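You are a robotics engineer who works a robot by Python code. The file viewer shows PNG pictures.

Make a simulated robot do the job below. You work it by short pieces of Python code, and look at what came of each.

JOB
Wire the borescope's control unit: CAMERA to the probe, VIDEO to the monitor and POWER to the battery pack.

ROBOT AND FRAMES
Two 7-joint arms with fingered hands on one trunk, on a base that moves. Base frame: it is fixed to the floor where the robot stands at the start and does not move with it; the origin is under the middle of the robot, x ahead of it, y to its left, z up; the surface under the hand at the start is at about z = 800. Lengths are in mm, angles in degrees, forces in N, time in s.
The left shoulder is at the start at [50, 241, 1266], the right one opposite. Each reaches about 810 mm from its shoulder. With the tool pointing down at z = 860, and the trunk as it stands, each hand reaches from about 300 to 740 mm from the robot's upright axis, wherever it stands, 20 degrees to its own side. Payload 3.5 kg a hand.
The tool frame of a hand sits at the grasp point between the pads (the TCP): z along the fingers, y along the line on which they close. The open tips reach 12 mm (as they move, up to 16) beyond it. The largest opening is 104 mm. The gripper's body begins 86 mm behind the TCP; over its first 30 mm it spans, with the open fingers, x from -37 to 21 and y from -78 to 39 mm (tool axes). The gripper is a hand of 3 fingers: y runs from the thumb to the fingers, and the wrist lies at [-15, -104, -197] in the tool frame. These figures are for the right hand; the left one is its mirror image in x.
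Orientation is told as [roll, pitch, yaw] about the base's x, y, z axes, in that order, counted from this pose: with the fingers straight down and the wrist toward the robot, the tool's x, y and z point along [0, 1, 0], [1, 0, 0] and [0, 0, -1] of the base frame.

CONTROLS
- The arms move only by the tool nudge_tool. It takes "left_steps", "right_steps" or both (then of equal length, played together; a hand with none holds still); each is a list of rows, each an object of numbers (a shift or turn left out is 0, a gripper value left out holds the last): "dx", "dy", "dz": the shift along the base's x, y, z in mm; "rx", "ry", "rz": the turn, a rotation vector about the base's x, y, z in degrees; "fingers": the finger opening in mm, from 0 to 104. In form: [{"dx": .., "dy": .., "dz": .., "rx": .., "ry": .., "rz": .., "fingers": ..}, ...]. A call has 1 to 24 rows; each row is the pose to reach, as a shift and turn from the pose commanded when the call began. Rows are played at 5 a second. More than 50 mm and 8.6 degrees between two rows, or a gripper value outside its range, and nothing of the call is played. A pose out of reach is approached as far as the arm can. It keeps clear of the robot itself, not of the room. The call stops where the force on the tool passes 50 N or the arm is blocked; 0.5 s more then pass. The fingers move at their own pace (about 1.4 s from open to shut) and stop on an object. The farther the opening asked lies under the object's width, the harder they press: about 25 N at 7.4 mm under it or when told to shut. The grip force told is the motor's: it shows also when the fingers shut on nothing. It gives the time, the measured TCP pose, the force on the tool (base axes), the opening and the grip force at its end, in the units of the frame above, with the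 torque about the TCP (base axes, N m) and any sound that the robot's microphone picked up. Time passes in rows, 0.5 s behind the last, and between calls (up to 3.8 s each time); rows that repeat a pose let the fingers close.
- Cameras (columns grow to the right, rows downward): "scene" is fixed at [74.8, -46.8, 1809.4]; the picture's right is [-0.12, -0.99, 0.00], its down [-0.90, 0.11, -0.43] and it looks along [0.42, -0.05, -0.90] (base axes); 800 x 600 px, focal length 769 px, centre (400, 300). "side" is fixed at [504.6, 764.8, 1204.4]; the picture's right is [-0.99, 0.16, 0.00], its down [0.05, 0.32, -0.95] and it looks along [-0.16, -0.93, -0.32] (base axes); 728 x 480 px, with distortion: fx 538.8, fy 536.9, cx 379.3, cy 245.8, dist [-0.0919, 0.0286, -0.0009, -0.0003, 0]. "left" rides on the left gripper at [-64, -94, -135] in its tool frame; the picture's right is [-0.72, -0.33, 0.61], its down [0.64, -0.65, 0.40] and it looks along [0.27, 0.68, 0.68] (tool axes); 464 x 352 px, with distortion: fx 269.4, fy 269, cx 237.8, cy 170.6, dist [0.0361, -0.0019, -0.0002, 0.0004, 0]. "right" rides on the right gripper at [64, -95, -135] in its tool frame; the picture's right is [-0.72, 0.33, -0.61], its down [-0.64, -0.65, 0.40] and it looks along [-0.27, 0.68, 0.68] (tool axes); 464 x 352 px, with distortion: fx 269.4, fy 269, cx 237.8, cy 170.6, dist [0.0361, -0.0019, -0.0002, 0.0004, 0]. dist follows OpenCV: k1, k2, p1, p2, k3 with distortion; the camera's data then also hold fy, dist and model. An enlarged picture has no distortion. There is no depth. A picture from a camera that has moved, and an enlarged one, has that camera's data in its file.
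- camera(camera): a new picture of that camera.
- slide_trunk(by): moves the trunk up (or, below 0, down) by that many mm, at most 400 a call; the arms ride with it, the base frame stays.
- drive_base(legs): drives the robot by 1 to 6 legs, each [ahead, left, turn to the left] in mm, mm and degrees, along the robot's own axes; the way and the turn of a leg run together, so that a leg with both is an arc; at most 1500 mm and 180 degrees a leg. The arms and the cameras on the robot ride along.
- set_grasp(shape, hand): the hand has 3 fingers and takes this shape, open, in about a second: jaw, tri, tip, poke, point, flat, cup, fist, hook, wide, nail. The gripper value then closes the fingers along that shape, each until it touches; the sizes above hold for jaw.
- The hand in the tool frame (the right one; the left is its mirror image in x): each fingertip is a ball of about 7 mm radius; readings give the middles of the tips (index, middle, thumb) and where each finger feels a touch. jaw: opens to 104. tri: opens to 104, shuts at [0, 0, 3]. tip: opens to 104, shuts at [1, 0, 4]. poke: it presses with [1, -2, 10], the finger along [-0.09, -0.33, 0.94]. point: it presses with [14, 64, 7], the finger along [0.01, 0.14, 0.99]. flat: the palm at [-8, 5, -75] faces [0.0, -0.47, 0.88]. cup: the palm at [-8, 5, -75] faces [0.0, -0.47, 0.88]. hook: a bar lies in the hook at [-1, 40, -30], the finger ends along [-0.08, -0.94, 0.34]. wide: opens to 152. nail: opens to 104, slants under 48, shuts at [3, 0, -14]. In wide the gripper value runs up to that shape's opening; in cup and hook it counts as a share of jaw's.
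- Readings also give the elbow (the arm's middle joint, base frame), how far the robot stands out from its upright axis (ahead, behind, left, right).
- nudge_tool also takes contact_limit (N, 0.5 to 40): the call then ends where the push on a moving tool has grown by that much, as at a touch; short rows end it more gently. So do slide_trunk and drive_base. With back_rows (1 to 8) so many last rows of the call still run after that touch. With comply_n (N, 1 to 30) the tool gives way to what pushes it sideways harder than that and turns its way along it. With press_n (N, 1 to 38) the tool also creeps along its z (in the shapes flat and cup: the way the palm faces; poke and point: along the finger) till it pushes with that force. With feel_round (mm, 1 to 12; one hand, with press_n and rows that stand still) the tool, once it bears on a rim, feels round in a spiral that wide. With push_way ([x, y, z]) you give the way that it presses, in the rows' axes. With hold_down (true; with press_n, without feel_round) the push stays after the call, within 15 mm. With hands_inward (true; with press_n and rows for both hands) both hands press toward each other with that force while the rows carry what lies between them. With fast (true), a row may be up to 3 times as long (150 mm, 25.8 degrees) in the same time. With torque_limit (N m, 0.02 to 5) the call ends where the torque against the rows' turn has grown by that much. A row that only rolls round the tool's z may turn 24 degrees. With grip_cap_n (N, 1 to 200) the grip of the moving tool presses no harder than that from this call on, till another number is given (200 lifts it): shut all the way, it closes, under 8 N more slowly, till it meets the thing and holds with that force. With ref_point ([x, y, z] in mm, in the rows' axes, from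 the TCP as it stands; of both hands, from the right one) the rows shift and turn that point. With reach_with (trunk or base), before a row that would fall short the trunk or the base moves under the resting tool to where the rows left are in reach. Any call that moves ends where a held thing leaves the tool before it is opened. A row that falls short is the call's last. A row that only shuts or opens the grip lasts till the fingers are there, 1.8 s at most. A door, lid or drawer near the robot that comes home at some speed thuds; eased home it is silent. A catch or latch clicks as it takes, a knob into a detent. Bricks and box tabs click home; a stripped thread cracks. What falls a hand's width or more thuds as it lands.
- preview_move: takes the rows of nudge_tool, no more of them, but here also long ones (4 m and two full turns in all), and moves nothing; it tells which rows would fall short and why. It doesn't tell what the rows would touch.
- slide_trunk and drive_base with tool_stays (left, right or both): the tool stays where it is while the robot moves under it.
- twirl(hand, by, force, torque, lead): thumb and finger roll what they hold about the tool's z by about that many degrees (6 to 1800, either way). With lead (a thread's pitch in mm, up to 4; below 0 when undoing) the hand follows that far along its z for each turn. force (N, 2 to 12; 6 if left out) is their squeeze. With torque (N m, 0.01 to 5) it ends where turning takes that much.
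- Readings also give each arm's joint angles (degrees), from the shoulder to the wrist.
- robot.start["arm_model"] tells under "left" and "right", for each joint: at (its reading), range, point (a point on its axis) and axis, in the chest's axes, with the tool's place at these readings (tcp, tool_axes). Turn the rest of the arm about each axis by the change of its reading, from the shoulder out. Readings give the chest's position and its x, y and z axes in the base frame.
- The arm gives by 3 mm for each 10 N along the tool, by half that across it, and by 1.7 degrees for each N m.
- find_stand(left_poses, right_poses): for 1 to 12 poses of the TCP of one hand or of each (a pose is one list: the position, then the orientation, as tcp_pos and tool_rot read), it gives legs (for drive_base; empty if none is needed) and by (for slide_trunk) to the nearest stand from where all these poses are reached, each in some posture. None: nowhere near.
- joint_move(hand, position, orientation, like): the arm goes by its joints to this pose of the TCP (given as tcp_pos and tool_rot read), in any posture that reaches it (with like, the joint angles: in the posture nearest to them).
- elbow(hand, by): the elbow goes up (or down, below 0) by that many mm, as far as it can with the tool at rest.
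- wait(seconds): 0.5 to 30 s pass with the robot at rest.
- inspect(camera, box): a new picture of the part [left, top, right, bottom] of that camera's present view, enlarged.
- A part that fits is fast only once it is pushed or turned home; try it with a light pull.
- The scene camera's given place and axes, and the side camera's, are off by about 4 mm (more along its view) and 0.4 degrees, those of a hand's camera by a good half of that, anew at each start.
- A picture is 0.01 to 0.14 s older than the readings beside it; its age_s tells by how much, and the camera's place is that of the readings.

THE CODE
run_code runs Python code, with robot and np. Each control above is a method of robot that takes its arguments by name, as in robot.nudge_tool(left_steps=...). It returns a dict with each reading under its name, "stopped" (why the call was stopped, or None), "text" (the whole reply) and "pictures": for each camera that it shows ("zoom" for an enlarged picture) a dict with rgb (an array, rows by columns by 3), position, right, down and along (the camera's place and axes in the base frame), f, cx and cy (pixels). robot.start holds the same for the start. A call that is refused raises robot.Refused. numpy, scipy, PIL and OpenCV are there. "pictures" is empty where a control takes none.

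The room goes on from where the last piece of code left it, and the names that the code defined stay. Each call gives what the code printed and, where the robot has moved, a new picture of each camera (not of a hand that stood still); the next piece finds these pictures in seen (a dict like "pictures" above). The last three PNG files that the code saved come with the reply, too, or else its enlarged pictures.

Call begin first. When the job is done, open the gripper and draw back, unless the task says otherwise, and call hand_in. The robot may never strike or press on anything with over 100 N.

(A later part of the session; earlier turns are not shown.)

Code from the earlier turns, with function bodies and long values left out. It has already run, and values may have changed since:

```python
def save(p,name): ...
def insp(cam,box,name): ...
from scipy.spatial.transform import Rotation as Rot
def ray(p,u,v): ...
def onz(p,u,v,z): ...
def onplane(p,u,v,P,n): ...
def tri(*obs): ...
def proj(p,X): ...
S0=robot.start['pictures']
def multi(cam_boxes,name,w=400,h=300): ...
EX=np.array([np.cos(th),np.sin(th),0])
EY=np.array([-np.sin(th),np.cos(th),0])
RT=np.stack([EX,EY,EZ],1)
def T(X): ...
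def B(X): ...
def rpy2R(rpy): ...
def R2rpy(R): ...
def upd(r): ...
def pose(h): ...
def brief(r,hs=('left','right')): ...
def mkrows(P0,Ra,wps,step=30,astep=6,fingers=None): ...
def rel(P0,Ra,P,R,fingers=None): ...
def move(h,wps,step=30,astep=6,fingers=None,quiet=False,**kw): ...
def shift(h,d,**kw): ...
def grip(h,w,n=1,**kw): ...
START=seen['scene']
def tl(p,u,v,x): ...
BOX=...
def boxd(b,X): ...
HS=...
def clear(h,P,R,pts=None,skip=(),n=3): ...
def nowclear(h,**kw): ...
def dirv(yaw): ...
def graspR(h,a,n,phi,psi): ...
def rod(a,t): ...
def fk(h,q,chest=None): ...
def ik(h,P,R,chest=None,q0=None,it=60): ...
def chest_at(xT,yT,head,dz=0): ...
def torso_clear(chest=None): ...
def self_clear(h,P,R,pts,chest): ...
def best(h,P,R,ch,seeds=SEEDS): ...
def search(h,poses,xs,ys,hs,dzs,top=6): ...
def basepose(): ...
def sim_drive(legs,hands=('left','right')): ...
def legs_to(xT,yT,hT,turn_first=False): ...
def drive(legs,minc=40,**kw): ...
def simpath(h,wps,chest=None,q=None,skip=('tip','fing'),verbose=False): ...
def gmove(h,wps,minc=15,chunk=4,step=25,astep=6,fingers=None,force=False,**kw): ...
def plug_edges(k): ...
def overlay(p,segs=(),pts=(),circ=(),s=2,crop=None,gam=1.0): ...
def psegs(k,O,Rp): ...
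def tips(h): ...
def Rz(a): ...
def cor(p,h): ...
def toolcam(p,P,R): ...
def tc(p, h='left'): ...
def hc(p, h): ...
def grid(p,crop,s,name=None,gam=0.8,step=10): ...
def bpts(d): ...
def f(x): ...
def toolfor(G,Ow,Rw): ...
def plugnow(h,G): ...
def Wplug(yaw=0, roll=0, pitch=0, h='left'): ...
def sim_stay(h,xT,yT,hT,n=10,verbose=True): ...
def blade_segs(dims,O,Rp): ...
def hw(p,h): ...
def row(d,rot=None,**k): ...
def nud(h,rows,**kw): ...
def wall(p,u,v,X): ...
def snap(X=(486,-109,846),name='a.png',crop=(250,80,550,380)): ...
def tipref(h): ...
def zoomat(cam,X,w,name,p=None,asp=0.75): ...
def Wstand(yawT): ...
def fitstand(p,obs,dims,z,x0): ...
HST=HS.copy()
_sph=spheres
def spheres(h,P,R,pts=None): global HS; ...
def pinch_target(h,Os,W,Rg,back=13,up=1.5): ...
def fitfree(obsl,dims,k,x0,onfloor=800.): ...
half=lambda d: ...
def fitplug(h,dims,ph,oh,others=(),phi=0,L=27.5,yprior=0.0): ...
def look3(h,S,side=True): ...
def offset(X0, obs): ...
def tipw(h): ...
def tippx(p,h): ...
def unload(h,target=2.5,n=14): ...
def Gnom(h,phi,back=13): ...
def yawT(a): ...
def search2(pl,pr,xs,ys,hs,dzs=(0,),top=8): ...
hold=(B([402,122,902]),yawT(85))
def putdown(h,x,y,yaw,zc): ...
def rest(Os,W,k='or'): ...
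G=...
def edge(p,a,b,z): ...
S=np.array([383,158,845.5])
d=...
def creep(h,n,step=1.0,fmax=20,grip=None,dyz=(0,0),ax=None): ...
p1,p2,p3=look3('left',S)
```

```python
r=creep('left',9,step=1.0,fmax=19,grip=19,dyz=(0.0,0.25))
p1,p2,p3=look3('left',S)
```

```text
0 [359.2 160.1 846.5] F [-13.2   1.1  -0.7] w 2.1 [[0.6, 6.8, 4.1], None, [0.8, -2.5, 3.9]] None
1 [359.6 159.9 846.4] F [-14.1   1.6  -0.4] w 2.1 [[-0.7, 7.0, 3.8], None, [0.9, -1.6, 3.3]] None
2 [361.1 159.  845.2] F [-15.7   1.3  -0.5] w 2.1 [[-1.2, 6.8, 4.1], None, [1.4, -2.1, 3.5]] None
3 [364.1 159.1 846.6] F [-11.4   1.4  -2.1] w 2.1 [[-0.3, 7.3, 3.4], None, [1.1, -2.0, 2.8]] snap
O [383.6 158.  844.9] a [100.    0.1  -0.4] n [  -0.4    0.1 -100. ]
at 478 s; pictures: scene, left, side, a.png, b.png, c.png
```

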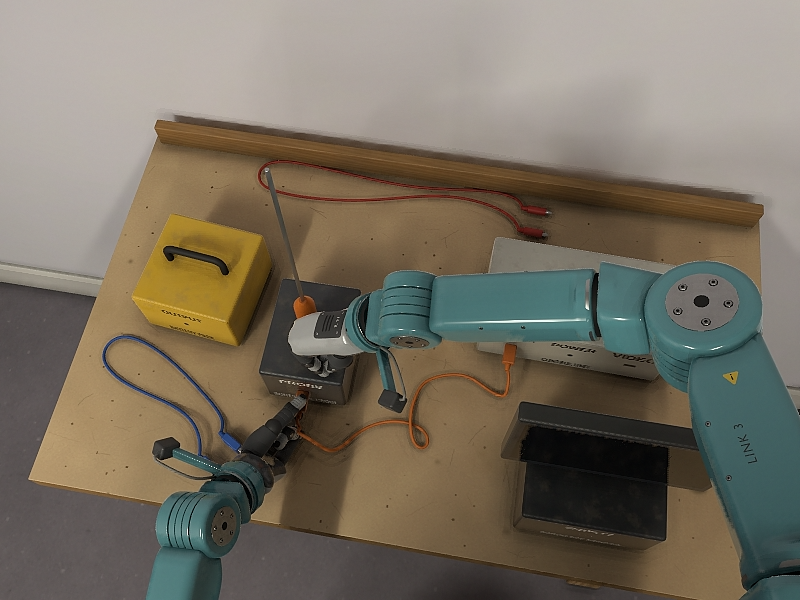

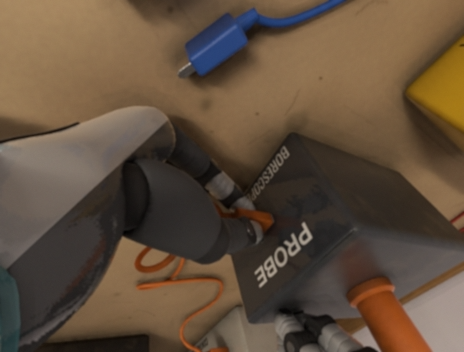

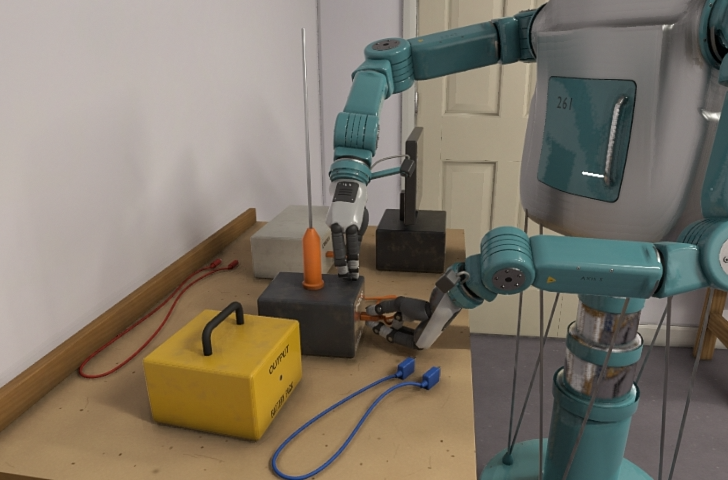

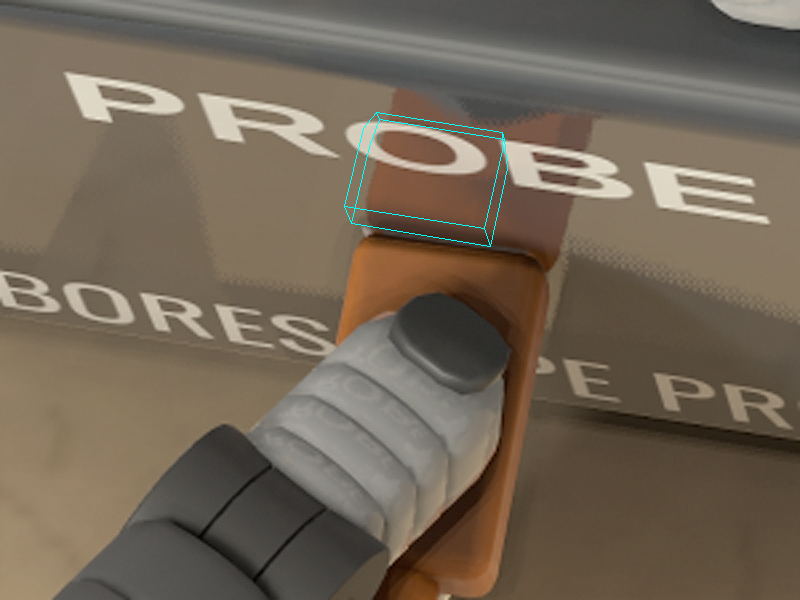

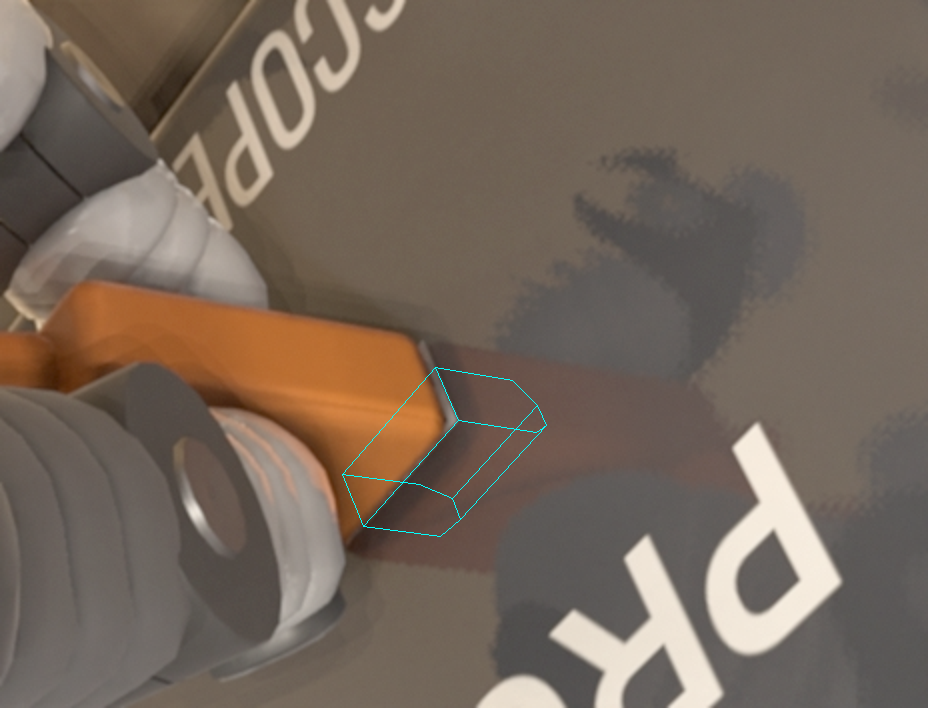

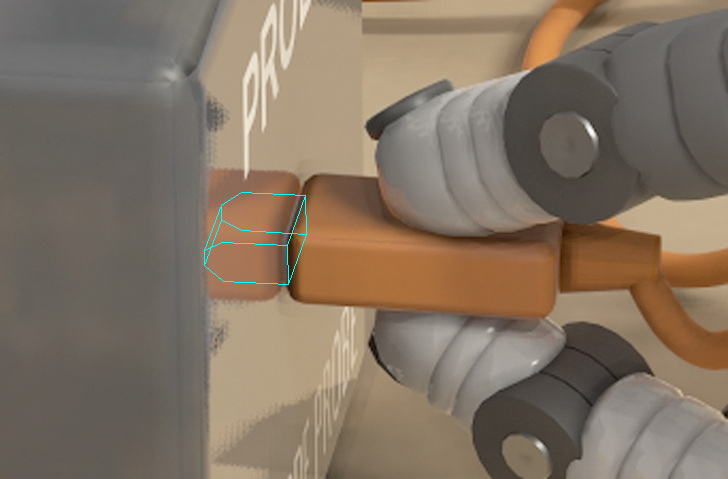

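```python
unload('left')
r=nud('left',[row([0.8,0,0],fingers=0)]*2)
r=nud('left',[row([0,0,0],fingers=f) for f in (8,12,16,18,18)])
P,R=pose('left'); O,Rp=plugnow('left',G)
def about(P,R,C,axis,a):
    Q=Rot.from_rotvec(np.array(axis)*a,degrees=True).as_matrix(); return C+Q@(P-C),Q@R
P1,R1=about(P,R,O,EX,22)
wd=[(P1+B([-2,2,0]),R1),(P1+B([-12,28,11]),R1),(P1+B([-30,45,60]),R1)]
print(simpath('left',wd,verbose=True))
```

```text
[364.  159.  846.7] [-8.1  1.5 -2.2]
[363.6 159.  847. ] [-3.1  0.9 -3. ]
[363.1 160.5 848.1] [-1.8  1.4 -3.5]
[362.9 160.4 848.4] [-1.   1.4 -4.2]
[362.7 160.4 848.3] [ 1.   0.3 -3.8]
[362.6 160.5 848. ] [ 2.4 -0.1 -2. ]
[362.6 160.5 848. ] [ 2.6  0.7 -1.9]
t=483 stopped=None
 left T=[362.6 160.5 847.9] rpy=[  46.8   85.7 -169.1] F(T)=[ 2.9  0.  -0.8] M=[np.float64(0.03), np.float64(0.05), np.float64(0.01)] w=2.0 g=19.3 q=[ 16  12 -29  89  41 -48 151]
   left_touch [[0.4, 6.6, 3.7], None, [1.1, -2.0, 2.9]]
t=485 stopped=None
 left T=[362.  159.3 848.5] rpy=[  46.7   85.7 -169.2] F(T)=[-0.6  0.   0.6] M=[np.float64(-0.02), np.float64(-0.01), np.float64(0.01)] w=18.0 g=0.1 q=[ 16  12 -29  89  41 -48 151]
   left_mean force [ 0.5  0.2 -0.7]
[361.6 159.5 848.6] [ 15  12 -30  90  35 -49 153] 0 ('hand/blueA', 26) ('fing/blueA', 8) [-101.8  193.3  975.9]
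[361.2 159.8 848.6] [ 15  11 -30  92  29 -49 154] 0 ('hand/blueA', 28) ('fing/blueA', 8) [-102.4  189.7  974.8]
[360.8 160.1 848.7] [ 14  11 -31  93  23 -50 155] 0 ('hand/blueA', 30) ('fing/blueA', 8) [-102.9  185.6  973.7]
[360.4 160.4 848.7] [ 14  10 -32  94  17 -51 156] 0 ('hand/blueA', 32) ('fing/blueA', 9) [-103.3  181.2  972.5]
[360.  160.6 848.8] [ 13   9 -33  94  12 -51 156] 0 ('hand/blueA', 35) ('fing/blueA', 12) [-103.6  176.5  971.4]
[355.  173.6 854.3] [ 14  11 -32  96  14 -52 156] 0 ('hand/blueA', 37) ('fing/blueA', 11) [-108.6  186.   973. ]
[350.  186.6 859.8] [ 14  13 -31  98  16 -53 155] 0 ('hand/blueB', 37) ('fing/blueA', 12) [-113.5  195.7  975. ]
[344.  192.3 876.1] [ 14  15 -30 101  17 -56 155] 0 ('hand/blueB', 50) ('fing/blueA', 26) [-118.4  202.3  976.5]
[338.  198.  892.4] [ 13  16 -29 105  19 -59 156] 0 ('hand/blueB', 66) ('tip/probe', 34) [-122.6  209.   978.3]
[332.  203.6 908.8] [ 14  18 -28 109  20 -62 156] 0 ('hand/blueB', 82) ('tip/probe', 42) [-126.1  215.8  980.4]
(('hand/blueA', 26), ('fing/blueA', 8), np.float64(0.5), array([ 14,  18, -28, 109,  20, -62, 156]))
at 485 s; pictures: scene, left, side
```

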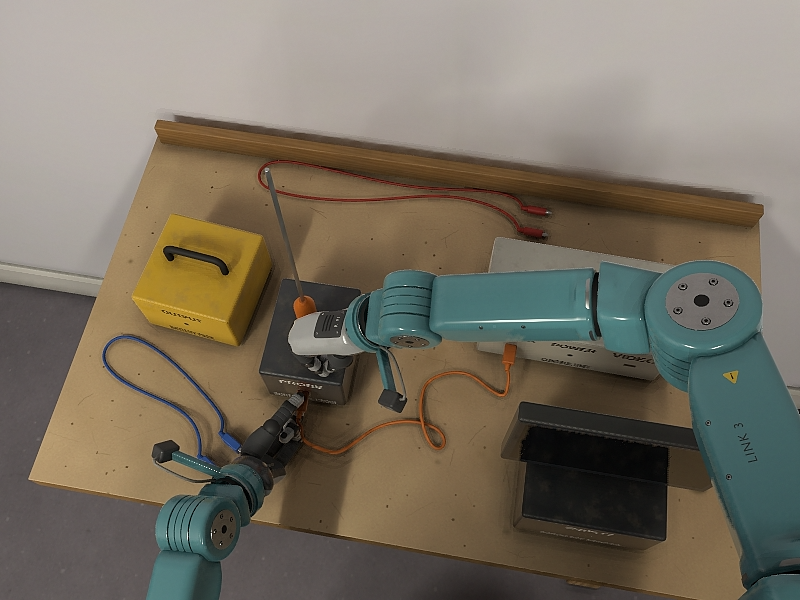

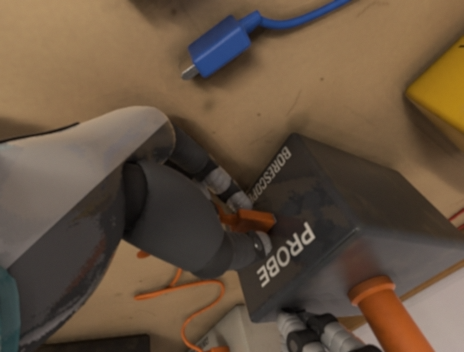

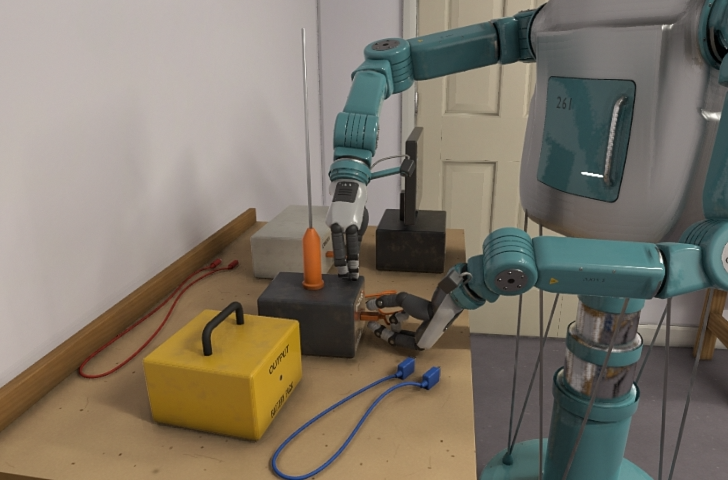

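```python
r=gmove('left',wd[:2],minc=10,step=6,astep=3,chunk=20,contact_limit=3)
P,R=pose('left')
pa=zoomat('scene',B([340,160,840]),120,'a.png'); pc=zoomat('side',B([340,160,840]),130,'c.png')
```

```text
sim (('hand/blueA', 26), ('fing/blueA', 8), np.float64(0.5), array([ 14,  13, -31,  98,  16, -53, 155]))
t=488 stopped=None
 left T=[349.9 186.1 858.6] rpy=[-60.4  69.7  84.7] F(T)=[ 0.5 -0.3  0.6] M=[np.float64(0.01), np.float64(0.01), np.float64(0.04)] w=17.7 g=0.0 q=[ 14  14 -31  97  16 -52 155]
 clear [('fing/blueA', 10), ('fing/blueB', 16), ('tip/probe', 22)] elbow [-111.5  198.5  973.9]
at 488 s; pictures: scene, left, side, a.png, c.png
```

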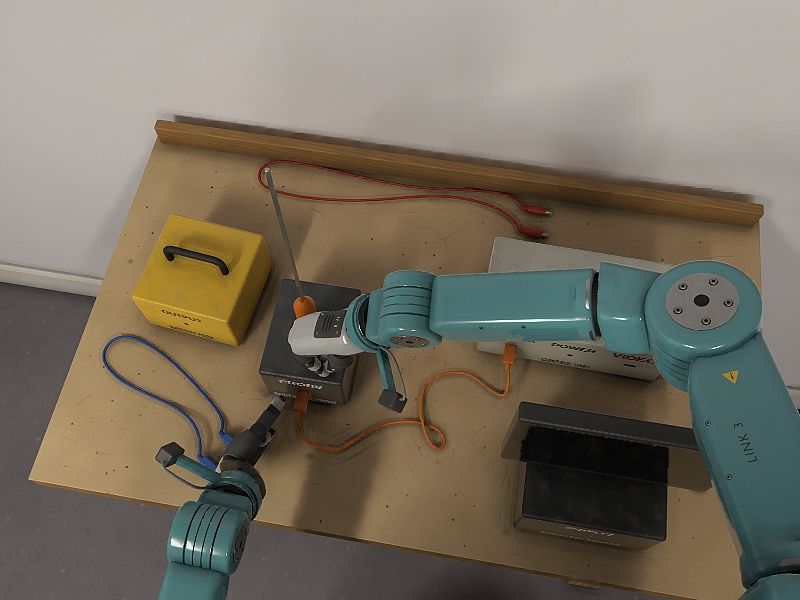

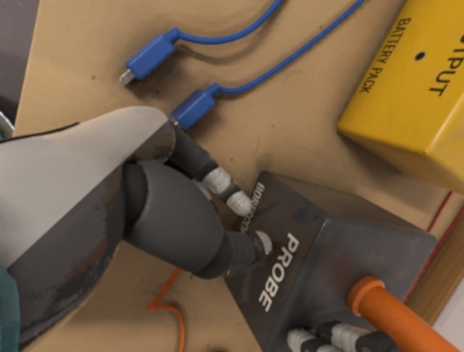

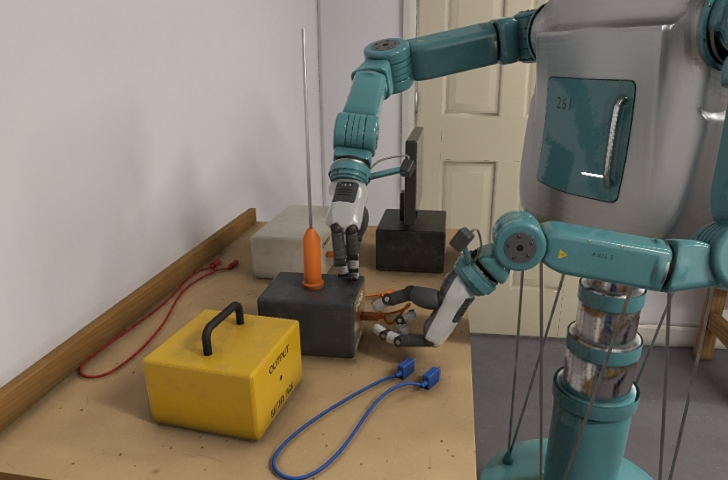

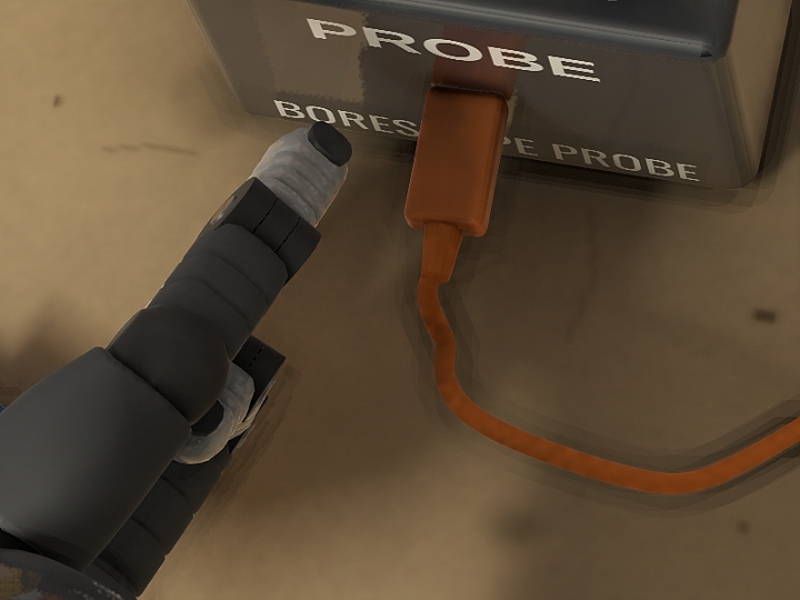

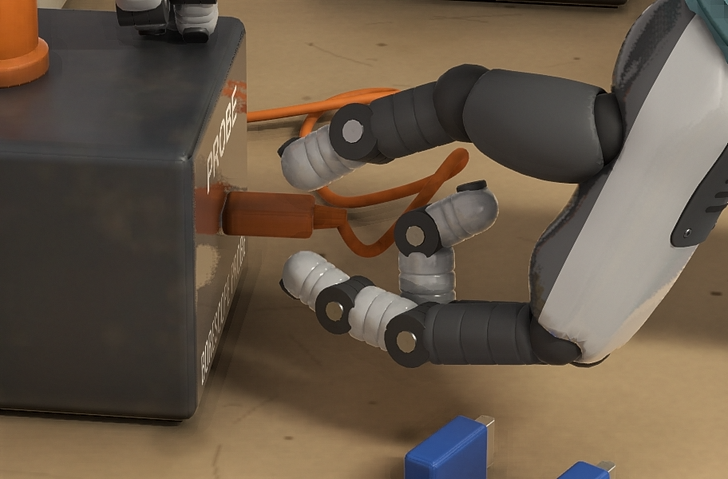

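```python
P,R=pose('left')
r=gmove('left',[(P+B([-18,18,50]),R),(P+B([-40,60,130]),R)],minc=10,chunk=8)
r=nud('right',[row([0,0,d]) for d in (3,8,15)])
r=gmove('right',[(B([390,108,960]),hold[1]),(B([345,20,1150]),hold[1])],minc=20,chunk=4)
print(HST)
```

```text
sim (('hand/blueB', 50), ('fing/blueA', 25), np.float64(0.0), array([ 18,  25, -21, 120,  30, -74, 158]))
t=490 stopped=None
 left T=[308.5 247.2 987.3] rpy=[-60.3  69.7  84.7] F(T)=[ 0.4 -0.6  1.2] M=[np.float64(-0.03), np.float64(0.0), np.float64(0.0)] w=17.7 g=0.1 q=[ 15  18 -15 120  28 -78 150]
 clear [('tip/probe', 114), ('fing/probe', 120), ('fing/blueB', 134)] elbow [-122.4  228.1  984.3]
t=491 stopped=None
 right T=[401.6 123.2 903.1] rpy=[ 0.2  0.1 68.3] F(T)=[0.2 0.4 1.4] M=[np.float64(-0.03), np.float64(0.01), np.float64(-0.02)] w=0.0 g=25.1 q=[  84   23 -106   82   76  -32   12]
sim (('hand/rod', 38), ('fing/phandle', 14), np.float64(0.5), array([113,  46, -95, 119,  92, -56,  21]))
t=495 stopped=None
 right T=[ 346.8   21.5 1150.9] rpy=[ 0.1  0.  68.3] F(T)=[ 0.3 -0.2 -0.2] M=[np.float64(0.0), np.float64(0.03), np.float64(0.0)] w=0.0 g=25.3 q=[112  46 -94 118  92 -57  21]
 clear [('fing/rod', 117), ('tip/screen', 129), ('fing/screen', 133)] elbow [ 383.  -363.1 1334.3]
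[[   1.     8.5    4.3    7. ]
 [  -8.4   -2.4  -59.     7. ]
 [   0.    -9.5    2.5    7. ]
 [   3.    18.   -10.     8.5]
 [ -10.    -2.   -40.     8.5]
 [   7.    29.   -33.     9. ]
 [ -13.    22.   -32.     9. ]
 [  10.    31.   -57.     9. ]
 [ -16.    32.   -57.     9. ]
 [  13.    31.   -82.    11. ]
 [ -18.    31.   -82.    11. ]
 [   0.   -17.6  -18.7    9. ]
 [   0.   -31.   -48.    11. ]
 [   0.   -30.   -75.    15. ]
 [   0.     0.   -95.    24. ]
 [  -5.   -35.  -110.    30. ]
 [ -15.   -55.  -131.    42. ]
 [  64.   -95.  -135.    22. ]
 [  40.   -85.  -140.    14. ]
 [  70.  -108.  -148.    18. ]]
at 495 s; pictures: scene, right, left, side
```

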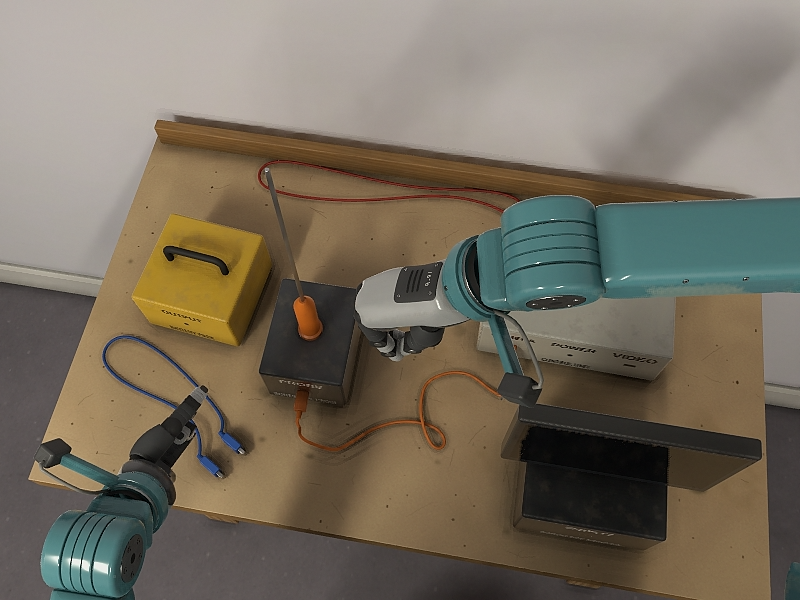

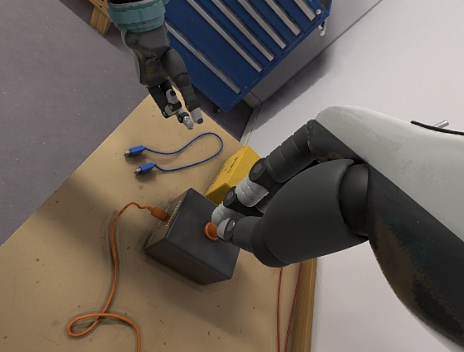

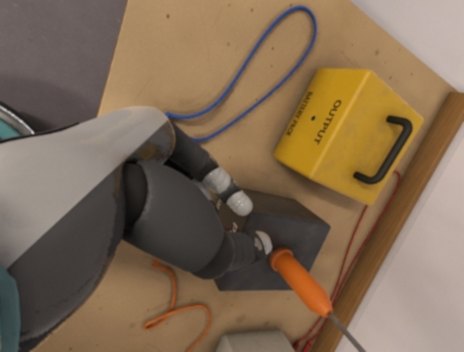

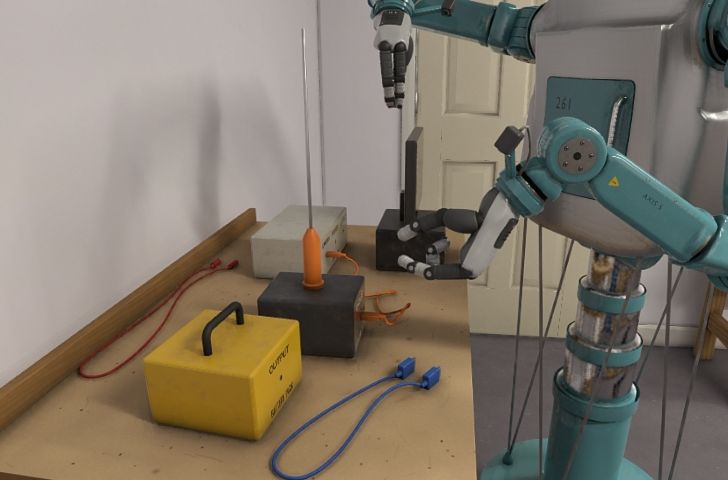

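```python
def boxd(b,X):
    X=np.asarray(X,float)
    if len(b)>6:
        cx,cy,th=b[6:9]; c,s=np.cos(np.radians(th)),np.sin(np.radians(th)); x=X[...,0]-cx;y=X[...,1]-cy
        X=np.stack([c*x+s*y,-s*x+c*y,X[...,2]],-1)
    lo=np.array(b[0:6:2]);hi=np.array(b[1:6:2]); d=np.maximum(lo-X,X-hi)
    return np.linalg.norm(np.maximum(d,0),axis=-1)+np.minimum(d.max(-1),0)
def setcu(cx,cy,th):
    global CU
    CU=(cx,cy,th); BOX['cu']=(-71.5,71.5,-125,125,799,889,cx,cy,th)
    BOX['orcam']=(-112,-71,70,88,836,852,cx,cy,th)
def cupt(x,y,z=844):
    cx,cy,th=CU; return np.array([cx,cy,0])+Rz(th)@np.array([x,y,z])
def cuturn(th,piv=(561.5,-117)):
    c=np.array([*piv,0])+Rz(th)@(np.array([562,-187,0])-np.array([*piv,0])); setcu(c[0],c[1],th); return c
BOX['orpr']=(343,384,148,166,836,852)
def clr(h,P,R,skip=('tip',),n=2):
    hs=HST; global HS; HS=HST
    C,rad,nm=_sph(h,P,R,None); Ct=C@RT; out={}
    for k,b in BOX.items():
        d=boxd(b,Ct)-rad
        for i in range(len(nm)):
            if nm[i] in skip or (k=='table' and nm[i]=='fing' and d[i]>0): continue
            key=(nm[i],k); out[key]=min(out.get(key,1e9),d[i])
    o=sorted(out.items(),key=lambda kv:kv[1])[:n]
    return [(k[0]+'/'+k[1],int(round(v))) for k,v in o]
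Gn=Gnom('right',60); print(Gn); Pq,Rq=toolfor(Gn,B([490,-268,844]),Wplug(0,0,0,'right')); print(T(Rq[:,0]),T(Rq[:,1]),T(Rq[:,2]))
for th in (0,8,12,16,20):
    c=cuturn(th); print('--- turn',th,'centre moved %.0f'%np.hypot(c[0]-561.5,c[1]+187),'VIDEO',cupt(-71.5,-81),'POWER',cupt(-71.5,0))
    for phi in (45,50,55,60,65):
        Gn=Gnom('right',phi,14)
        v=clr('right',*toolfor(Gn,B(cupt(-71.5-12,-81)),Wplug(th,0,0,'right')))
        BOX['blv']=(-112,-71,-91,-71,836,852,*CU)
        bb=[]
        for hh in ('right','left'):
          for ph in (phi,180-phi):
            for roll in range(-180,180,10):
                cc=[clr(hh,*toolfor(Gnom(hh,ph,14),B(cupt(-71.5-bk,0)),Wplug(th,roll,0,hh)),n=1)[0] for bk in (0,12)]
                bb.append((min(cc,key=lambda x:x[1]),hh,ph,roll))
        del BOX['blv']
        bb.sort(key=lambda x:-x[0][1])
        print(phi,v,'| POWER',bb[:3])
cuturn(0)
```

```text
(array([ 6.5,  0. , 14.8]), array([[ 0.5,  0. , -0.9],
       [ 0. ,  1. ,  0. ],
       [ 0.9,  0. ,  0.5]]))
[ 0.5 -0.9  0. ] [ 0.  0. -1.] [0.9 0.5 0. ]
--- turn 0 centre moved 0 VIDEO [ 490.5 -268.   844. ] POWER [ 490.5 -187.   844. ]
45 [('flange/screen', -30), ('hand/screen', -19)] | POWER [(('hand/mon', -9), 'left', 135, -120), (('flange/screen', -13), 'left', 135, -110), (('flange/screen', -15), 'right', 45, 120)]
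50 [('flange/screen', -41), ('hand/screen', -24)] | POWER [(('hand/mon', -14), 'left', 130, -120), (('hand/mon', -16), 'right', 50, 120), (('fing/table', -17), 'left', 50, -20)]
55 [('flange/screen', -48), ('hand/screen', -28)] | POWER [(('hand/mon', -20), 'right', 55, 120), (('hand/mon', -20), 'left', 125, -120), (('hand/mon', -22), 'left', 55, -20)]
60 [('flange/screen', -47), ('hand/screen', -29)] | POWER [(('hand/mon', -26), 'right', 60, 120), (('hand/mon', -26), 'left', 120, -120), (('cam/screen', -28), 'right', 120, 10)]
65 [('flange/screen', -42), ('hand/mon', -31)] | POWER [(('hand/mon', -30), 'left', 115, -110), (('hand/mon', -33), 'right', 65, 110), (('hand/mon', -33), 'right', 65, 120)]
--- turn 8 centre moved 10 VIDEO [ 512.2 -276.4  844. ] POWER [ 500.9 -196.2  844. ]
45 [('flange/screen', 14), ('hand/screen', 19)] | POWER [(('hand/mon', -20), 'right', 135, -140), (('hand/mon', -22), 'right', 135, -120), (('hand/mon', -24), 'left', 135, -140)]
50 [('flange/screen', 0), ('wrist/screen', 8)] | POWER [(('hand/mon', -27), 'left', 130, 20), (('fing/table', -27), 'left', 130, 30), (('fing/table', -27), 'left', 130, 40)]
55 [('flange/screen', -13), ('wrist/screen', -5)] | POWER [(('hand/mon', -33), 'right', 125, 40), (('hand/mon', -33), 'left', 125, -120), (('hand/mon', -34), 'left', 125, 20)]
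60 [('flange/screen', -27), ('wrist/screen', -19)] | POWER [(('flange/screen', -38), 'left', 120, -110), (('hand/mon', -39), 'right', 120, 40), (('hand/mon', -40), 'right', 120, 30)]
65 [('flange/screen', -38), ('wrist/screen', -33)] | POWER [(('hand/mon', -40), 'left', 115, -110), (('flange/screen', -41), 'right', 65, 80), (('hand/table', -43), 'right', 115, 150)]
--- turn 12 centre moved 15 VIDEO [ 523.4 -279.5  844. ] POWER [ 506.6 -200.2  844. ]
45 [('hand/table', 21), ('fing/cu', 25)] | POWER [(('wrist/screen', -7), 'right', 135, -110), (('hand/mon', -10), 'right', 135, -130), (('hand/mon', -11), 'right', 135, -120)]
50 [('hand/table', 21), ('flange/screen', 23)] | POWER [(('hand/mon', -18), 'right', 130, -130), (('wrist/screen', -18), 'right', 130, -110), (('fing/table', -19), 'left', 130, 20)]
55 [('flange/screen', 9), ('wrist/screen', 11)] | POWER [(('hand/mon', -24), 'right', 125, -130), (('cam/screen', -24), 'left', 125, 20), (('fing/table', -25), 'left', 125, 30)]
60 [('flange/screen', -4), ('wrist/screen', -3)] | POWER [(('hand/mon', -29), 'left', 120, 20), (('hand/mon', -29), 'left', 120, 30), (('hand/mon', -29), 'left', 120, 40)]
65 [('wrist/screen', -17), ('flange/screen', -17)] | POWER [(('hand/mon', -35), 'right', 115, -140), (('hand/mon', -35), 'left', 115, 30), (('hand/mon', -35), 'left', 115, 40)]
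--- turn 16 centre moved 20 VIDEO [ 534.9 -281.7  844. ] POWER [ 512.5 -203.9  844. ]
45 [('hand/table', 21), ('fing/cu', 25)] | POWER [(('hand/mon', 6), 'right', 135, -110), (('hand/mon', 4), 'right', 135, -120), (('cam/table', 2), 'right', 135, -130)]
50 [('hand/table', 21), ('fing/cu', 26)] | POWER [(('hand/mon', -5), 'right', 130, -110), (('hand/mon', -7), 'right', 130, -120), (('fing/table', -8), 'left', 130, 10)]
55 [('hand/table', 21), ('fing/cu', 27)] | POWER [(('hand/mon', -15), 'right', 125, -120), (('cam/screen', -15), 'left', 125, 10), (('hand/mon', -16), 'right', 125, -110)]
60 [('wrist/screen', 14), ('flange/screen', 18)] | POWER [(('hand/mon', -16), 'left', 120, 20), (('wrist/screen', -21), 'left', 120, 10), (('hand/mon', -22), 'right', 120, -120)]
65 [('wrist/screen', -1), ('flange/screen', 5)] | POWER [(('hand/mon', -23), 'left', 115, 30), (('fing/table', -23), 'left', 115, 40), (('wrist/screen', -25), 'left', 115, 20)]
--- turn 20 centre moved 25 VIDEO [ 546.4 -283.2  844. ] POWER [ 518.7 -207.1  844. ]
45 [('hand/table', 21), ('fing/cu', 25)] | POWER [(('fing/cu', 17), 'right', 135, -120), (('fing/cu', 17), 'right', 135, -110), (('fing/mon', 12), 'right', 135, -100)]
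50 [('hand/table', 21), ('fing/cu', 26)] | POWER [(('hand/mon', 8), 'right', 130, -120), (('hand/mon', 8), 'right', 130, -110), (('fing/mon', 6), 'right', 130, -100)]
55 [('hand/table', 21), ('fing/cu', 27)] | POWER [(('cam/table', -1), 'right', 125, -120), (('hand/mon', -1), 'right', 125, -100), (('hand/mon', -2), 'right', 125, -110)]
60 [('hand/table', 21), ('fing/cu', 28)] | POWER [(('cam/screen', -8), 'left', 120, 10), (('hand/mon', -12), 'right', 120, -110), (('hand/mon', -12), 'right', 120, -100)]
65 [('wrist/screen', 18), ('hand/table', 21)] | POWER [(('fing/table', -13), 'left', 115, 20), (('wrist/screen', -16), 'left', 115, 10), (('hand/mon', -19), 'right', 115, -110)]
at 495 s; pictures: none, as the robot has not moved
```

```python
M0={k:BOX[k] for k in('mon','screen','post')}
def setmon(dx,dy,th=0):
    for k,b in M0.items(): BOX[k]=(b[0]-331,b[1]-331,b[2]+221,b[3]+221,b[4],b[5],331+dx,-221+dy,th)
def evalcfg(phi=58):
    th=CU[2]; out=[]
    for y in (-81,0):
        cc=[]
        for bk in (0,13):
            cc+=[c for c in clr('left',*toolfor(Gnom('left',phi,14),B(cupt(-71.5-bk,y)),Wplug(th,0,0,'left')),n=3) if c[0] not in('hand/table','fing/cu')][:1]
        out.append(min(cc,key=lambda x:x[1]))
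    return out
for md in (0,-25,-40):
    setmon(0,md); res=[]
    for th in (0,-5,-10,-15,-20,-24):
        rr=[]
        for d,a in [(d,a) for d in(42,) for a in range(0,91,15)]:
            setcu(561.5+d*np.cos(np.radians(a)),-187+d*np.sin(np.radians(a)),th); e=evalcfg()
            rr.append((min(e[0][1],e[1][1]),a,e))
        rr.sort(key=lambda x:-x[0]); print(md,th,rr[0],rr[1][:2])
setmon(0,0); setcu(562,-187,0)
p=robot.camera(camera='scene')['pictures']['scene']
pts=[(221,433),(222,415),(210,398),(190,381),(170,360),(150,345),(128,337),(112,341),(104,353),(110,370),(130,387),(160,402),(185,415),(198,433),(200,455)]
X=np.array([T(onz(p,u,v,803)) for u,v in pts]); print(X[[0,6,-1]],np.linalg.norm(np.diff(X,axis=0),axis=1).sum())
```

```text
0 0 (-48, 75, [('wrist/screen', -48), ('flange/screen', -21)]) (-48, 90)
0 -5 (-48, 90, [('flange/screen', -48), ('hand/screen', -6)]) (-50, 75)
0 -10 (-48, 75, [('flange/screen', -48), ('hand/screen', 15)]) (-48, 90)
0 -15 (-35, 45, [('wrist/screen', -35), ('fing/orcam', 33)]) (-36, 60)
0 -20 (-18, 45, [('flange/screen', -18), ('fing/orcam', 33)]) (-19, 75)
0 -24 (-3, 60, [('flange/screen', -3), ('wrist/probe', 23)]) (-4, 45)
-25 0 (-48, 75, [('wrist/screen', -48), ('hand/screen', -1)]) (-48, 90)
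-25 -5 (-48, 60, [('wrist/screen', -48), ('hand/screen', 18)]) (-48, 75)
-25 -10 (-32, 45, [('wrist/screen', -32), ('fing/orcam', 33)]) (-36, 75)
-25 -15 (-18, 60, [('flange/screen', -18), ('fing/orcam', 33)]) (-19, 30)
-25 -20 (0, 45, [('flange/screen', 0), ('fing/orcam', 33)]) (0, 60)
-25 -24 (14, 45, [('fing/mon', 14), ('wrist/probe', 26)]) (13, 30)
-40 0 (-48, 75, [('flange/screen', -48), ('hand/screen', 13)]) (-48, 90)
-40 -5 (-40, 45, [('wrist/screen', -40), ('hand/screen', 30)]) (-41, 75)
-40 -10 (-22, 75, [('hand/screen', -22), ('fing/orcam', 33)]) (-24, 60)
-40 -15 (-5, 60, [('hand/screen', -5), ('fing/orcam', 33)]) (-7, 45)
-40 -20 (11, 45, [('hand/screen', 11), ('fing/orcam', 33)]) (11, 60)
-40 -24 (24, 45, [('fing/mon', 24), ('wrist/probe', 26)]) (23, 30)
[[319.3 258.2 803. ]
 [432.3 424.3 803. ]
 [285.9 277.8 803. ]] 473.8708726666705
at 495 s; pictures: none, as the robot has not moved
```

```python
for md in (-110,-120,-130,-140):
    setmon(0,md); print(md,[(phi,evalcfg(phi)) for phi in (54,58,62)])
setmon(0,0)
Rpush=graspR('left',-EY,EX,60,0); print(T(Rpush[:,0]),T(Rpush[:,1]),T(Rpush[:,2]))
keep={k:BOX.pop(k) for k in('mon','screen','post')}
res=search('left',[(B([331,-110,836]),Rpush),(B([331,-262,830]),Rpush)],[-150,-100,-50],[-250,-150,-50,50],[-45,-30,-15,0],[0])
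BOX.update(keep)
```

```text
-110 [(54, [('hand/screen', -25), ('fing/orcam', 30)]), (58, [('flange/screen', -33), ('fing/orcam', 33)]), (62, [('flange/screen', -43), ('hand/screen', 32)])]
-120 [(54, [('hand/screen', -18), ('fing/orcam', 30)]), (58, [('hand/screen', -25), ('fing/orcam', 33)]), (62, [('flange/screen', -33), ('fing/orcam', 37)])]
-130 [(54, [('hand/screen', -10), ('fing/orcam', 30)]), (58, [('hand/screen', -18), ('fing/orcam', 33)]), (62, [('hand/screen', -24), ('fing/orcam', 37)])]
-140 [(54, [('hand/screen', -1), ('fing/orcam', 30)]), (58, [('hand/screen', -9), ('fing/orcam', 33)]), (62, [('hand/screen', -17), ('fing/orcam', 37)])]
[ 0.   0.5 -0.9] [1. 0. 0.] [-0.  -0.9 -0.5]
69 (-150, -250, -30, 0) (229, 'table') [(array([ 21,  78, -86,  97,  84,  43,  53]), ('fore/table', 75), 212), (array([-16,  26,  -6, 102,  57, -14,  34]), ('fore/table', 69), 108)]
69 (-150, -250, -15, 0) (233, 'table') [(array([ 28,  65, -75,  91,  64,  20,  64]), ('fore/table', 75), 200), (array([  0,  17, -14,  92,  60, -26,  20]), ('fore/table', 69), 66)]
69 (-150, -250, 0, 0) (243, 'table') [(array([  57,   47, -105,   80,   60,   20,   76]), ('fore/table', 75), 203), (array([ 33,  26, -66,  79,  37,  -5,  73]), ('fore/table', 69), 114)]
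69 (-150, -150, -30, 0) (229, 'table') [(array([-22,  38,  -7, 103,  81,  -6,  20]), ('fore/table', 75), 158), (array([  2,  30, -33,  97, -21, -18, 120]), ('fore/table', 69), 106)]
69 (-150, -150, -15, 0) (233, 'table') [(array([ -4,  21,  -8,  95,  71, -29,  12]), ('fore/table', 75), 85), (array([ 18,  21, -47,  85,  -2, -15,  99]), ('fore/table', 69), 81)]
69 (-150, -150, 0, 0) (243, 'table') [(array([ 37,  35, -73,  82,  52,   0,  65]), ('fore/table', 75), 147), (array([ 36,  11, -70,  69,  -3, -10, 110]), ('fore/table', 69), 55)]
at 495 s; pictures: none, as the robot has not moved
```

```python
for th in (-10,-14,-18):
    c=cuturn(th,(692,-187)); print('turn',th,'centre',c,'moved %.0f'%np.hypot(c[0]-561.5,c[1]+187),'VIDEO',cupt(-71.5,-81),'POWER',cupt(-71.5,0))
    for md in (-45,-65,-85,-105):
        setmon(0,md); print('  ',md,[(phi,evalcfg(phi)) for phi in (56,62)])
setmon(0,0); setcu(562,-187,0)
pts=[(521,231),(510,214),(490,203),(460,199),(420,199),(380,203),(340,200),(300,197),(275,192),(260,178),(262,165),(280,160),(310,165),(360,173),(400,182),(440,189),(480,192),(510,195),(525,207)]
X=np.array([T(onz(START if 'rgb' in START else S0['scene'],u,v,803)) for u,v in pts]); print(X[[0,9,-1]],np.linalg.norm(np.diff(X,axis=0),axis=1).sum())
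```

```text
turn -10 centre [ 564.  -164.4    0. ] moved 23 VIDEO [ 479.5 -231.8  844. ] POWER [ 493.6 -152.   844. ]
   -45 [(56, [('flange/screen', -31), ('fing/orcam', 31)]), (62, [('flange/screen', -45), ('hand/screen', 29)])]
   -65 [(56, [('hand/screen', -17), ('fing/orcam', 31)]), (62, [('hand/screen', -26), ('fing/orcam', 37)])]
   -85 [(56, [('hand/screen', 1), ('fing/orcam', 31)]), (62, [('hand/screen', -11), ('fing/orcam', 37)])]
   -105 [(56, [('hand/screen', 20), ('fing/orcam', 31)]), (62, [('hand/screen', 8), ('fing/orcam', 37)])]
turn -14 centre [ 565.9 -155.6    0. ] moved 32 VIDEO [ 476.9 -216.8  844. ] POWER [ 496.5 -138.3  844. ]
   -45 [(56, [('hand/screen', -13), ('fing/orcam', 31)]), (62, [('hand/screen', -23), ('fing/orcam', 37)])]
   -65 [(56, [('hand/screen', 5), ('fing/orcam', 31)]), (62, [('hand/screen', -6), ('fing/orcam', 37)])]
   -85 [(56, [('fing/mon', 24), ('fing/orcam', 31)]), (62, [('hand/screen', 12), ('fing/orcam', 37)])]
   -105 [(56, [('fing/mon', 42), ('fing/orcam', 31)]), (62, [('hand/screen', 31), ('fing/orcam', 37)])]
turn -18 centre [ 568.4 -146.8    0. ] moved 41 VIDEO [ 475.3 -201.8  844. ] POWER [ 500.4 -124.7  844. ]
   -45 [(56, [('fing/mon', 9), ('fing/orcam', 31)]), (62, [('hand/screen', -2), ('fing/orcam', 37)])]
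   -65 [(56, [('fing/mon', 23), ('fing/orcam', 31)]), (62, [('hand/screen', 16), ('fing/orcam', 37)])]
   -85 [(56, [('fing/mon', 41), ('fing/orcam', 31)]), (62, [('hand/screen', 35), ('fing/orcam', 37)])]
   -105 [(56, [('fing/mon', 61), ('fing/orcam', 31)]), (62, [('hand/screen', 54), ('fing/orcam', 37)])]
[[ 696.1 -106.8  803. ]
 [ 724.4  304.9  803. ]
 [ 739.4 -108.6  803. ]] 890.1373519638433
at 495 s; pictures: none, as the robot has not moved
```

```python
r=gmove('right',[(B([380,-300,1200]),yawT(60)),(B([330,-500,1180]),yawT(35))],minc=30,chunk=8)
RpR=graspR('right',EY,EX,60,0); print(T(RpR[:,0]),T(RpR[:,1]),T(RpR[:,2]))
keep={k:BOX.pop(k) for k in('cu',)}; setmon(0,0)
res=search2([(B([331,-110,836]),Rpush)],[(B([505,-335,858]),RpR),(B([505,-275,858]),RpR)],[-150,-100],[-330,-250,-180],[-15,0,15],(0,))
BOX.update(keep)
```

```text
sim (('hand/rod', 159), ('tip/screen', 86), np.float64(0.0), array([ 129,  135,  -71,  122,  104, -104,  -14]))
t=501 stopped=None
 right T=[ 329.  -500.6 1179.5] rpy=[ 0.   0.2 18.7] F(T)=[0.5 0.4 0.5] M=[np.float64(-0.01), np.float64(0.03), np.float64(-0.03)] w=0.0 g=24.7 q=[ 125  136  -70  122  106 -101  -15]
 clear [('fing/screen', 159), ('tip/screen', 162), ('hand/screen', 224)] elbow [  62.  -589.6 1173.1]
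[0.  0.5 0.9] [1. 0. 0.] [ 0.   0.9 -0.5]
69 (-150, -330, 15, 0) (233, 'table') [(array([ 30,  10,  -9,  54,  82, -60, -20]), ('fore/table', 75), 61), (array([ 34,  15, -12,  52,  83, -35,  -4]), ('fore/table', 105), 88), (array([ 43,  19, -45,  47, 109, -17,  -3]), ('fore/screen', 69), 110)]
69 (-150, -250, 15, 0) (233, 'table') [(array([ 36,  21, -53,  62, 113, -31, -15]), ('fore/table', 75), 103), (array([ 31,  21,  -6,  51,  90, -42, -10]), ('fore/table', 105), 115), (array([  68,   33, -114,   52,   65,   23,   94]), ('fore/screen', 69), 183)]
69 (-100, -330, 15, 0) (193, 'table') [(array([ 30,  33, -47,  70, 120, -37, -21]), ('fore/table', 75), 148), (array([ 53,  41, -87,  70,  75,   9,  63]), ('fore/table', 105), 190), (array([ 43,  31, -66,  67,  52,  -3,  71]), ('fore/screen', 69), 150)]
69 (-100, -250, 15, 0) (188, 'mon') [(array([  69,   30, -122,   77,   66,   24,   75]), ('fore/table', 75), 173), (array([ 18,  19,   1,  70,  80, -44,  -1]), ('fore/table', 105), 97), (array([ 57,  43, -94,  71,  73,  13,  69]), ('fore/screen', 69), 200)]
69 (-100, -180, 15, 0) (188, 'mon') [(array([  59,   26, -108,   79,   77,   12,   55]), ('fore/table', 75), 138), (array([ 18,  25,   6,  65,  88, -50,  -9]), ('fore/table', 105), 123), (array([  62,   50, -105,   69,   62,   22,   86]), ('fore/screen', 69), 224)]
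67 (-100, -250, 0, 0) (200, 'mon') [(array([  0,  19,  -6,  91,  81, -45,  -3]), ('fore/table', 75), 81), (array([ 43,  18, -43,  47, 113, -32, -14]), ('fore/table', 106), 109), (array([ 45,  13, -49,  46, 111, -25, -10]), ('fore/screen', 67), 90)]
64 (-100, -330, 0, 0) (200, 'mon') [(array([  0,  25,   2,  84,  92, -53, -12]), ('fore/table', 75), 108), (array([ 46,  11, -50,  45, 110, -23,  -9]), ('fore/table', 105), 84), (array([ 48,   2, -51,  38, 108, -20, -10]), ('fore/screen', 69), 58)]
63 (-100, -180, 0, 0) (200, 'mon') [(array([  1,  14, -14,  93,  70, -39,   5]), ('fore/table', 75), 58), (array([ 44,  24, -42,  42, 122, -39, -23]), ('fore/table', 106), 133), (array([ 44,  20, -46,  47, 118, -31, -17]), ('fore/screen', 63), 117)]
at 501 s; pictures: scene, right, side
```

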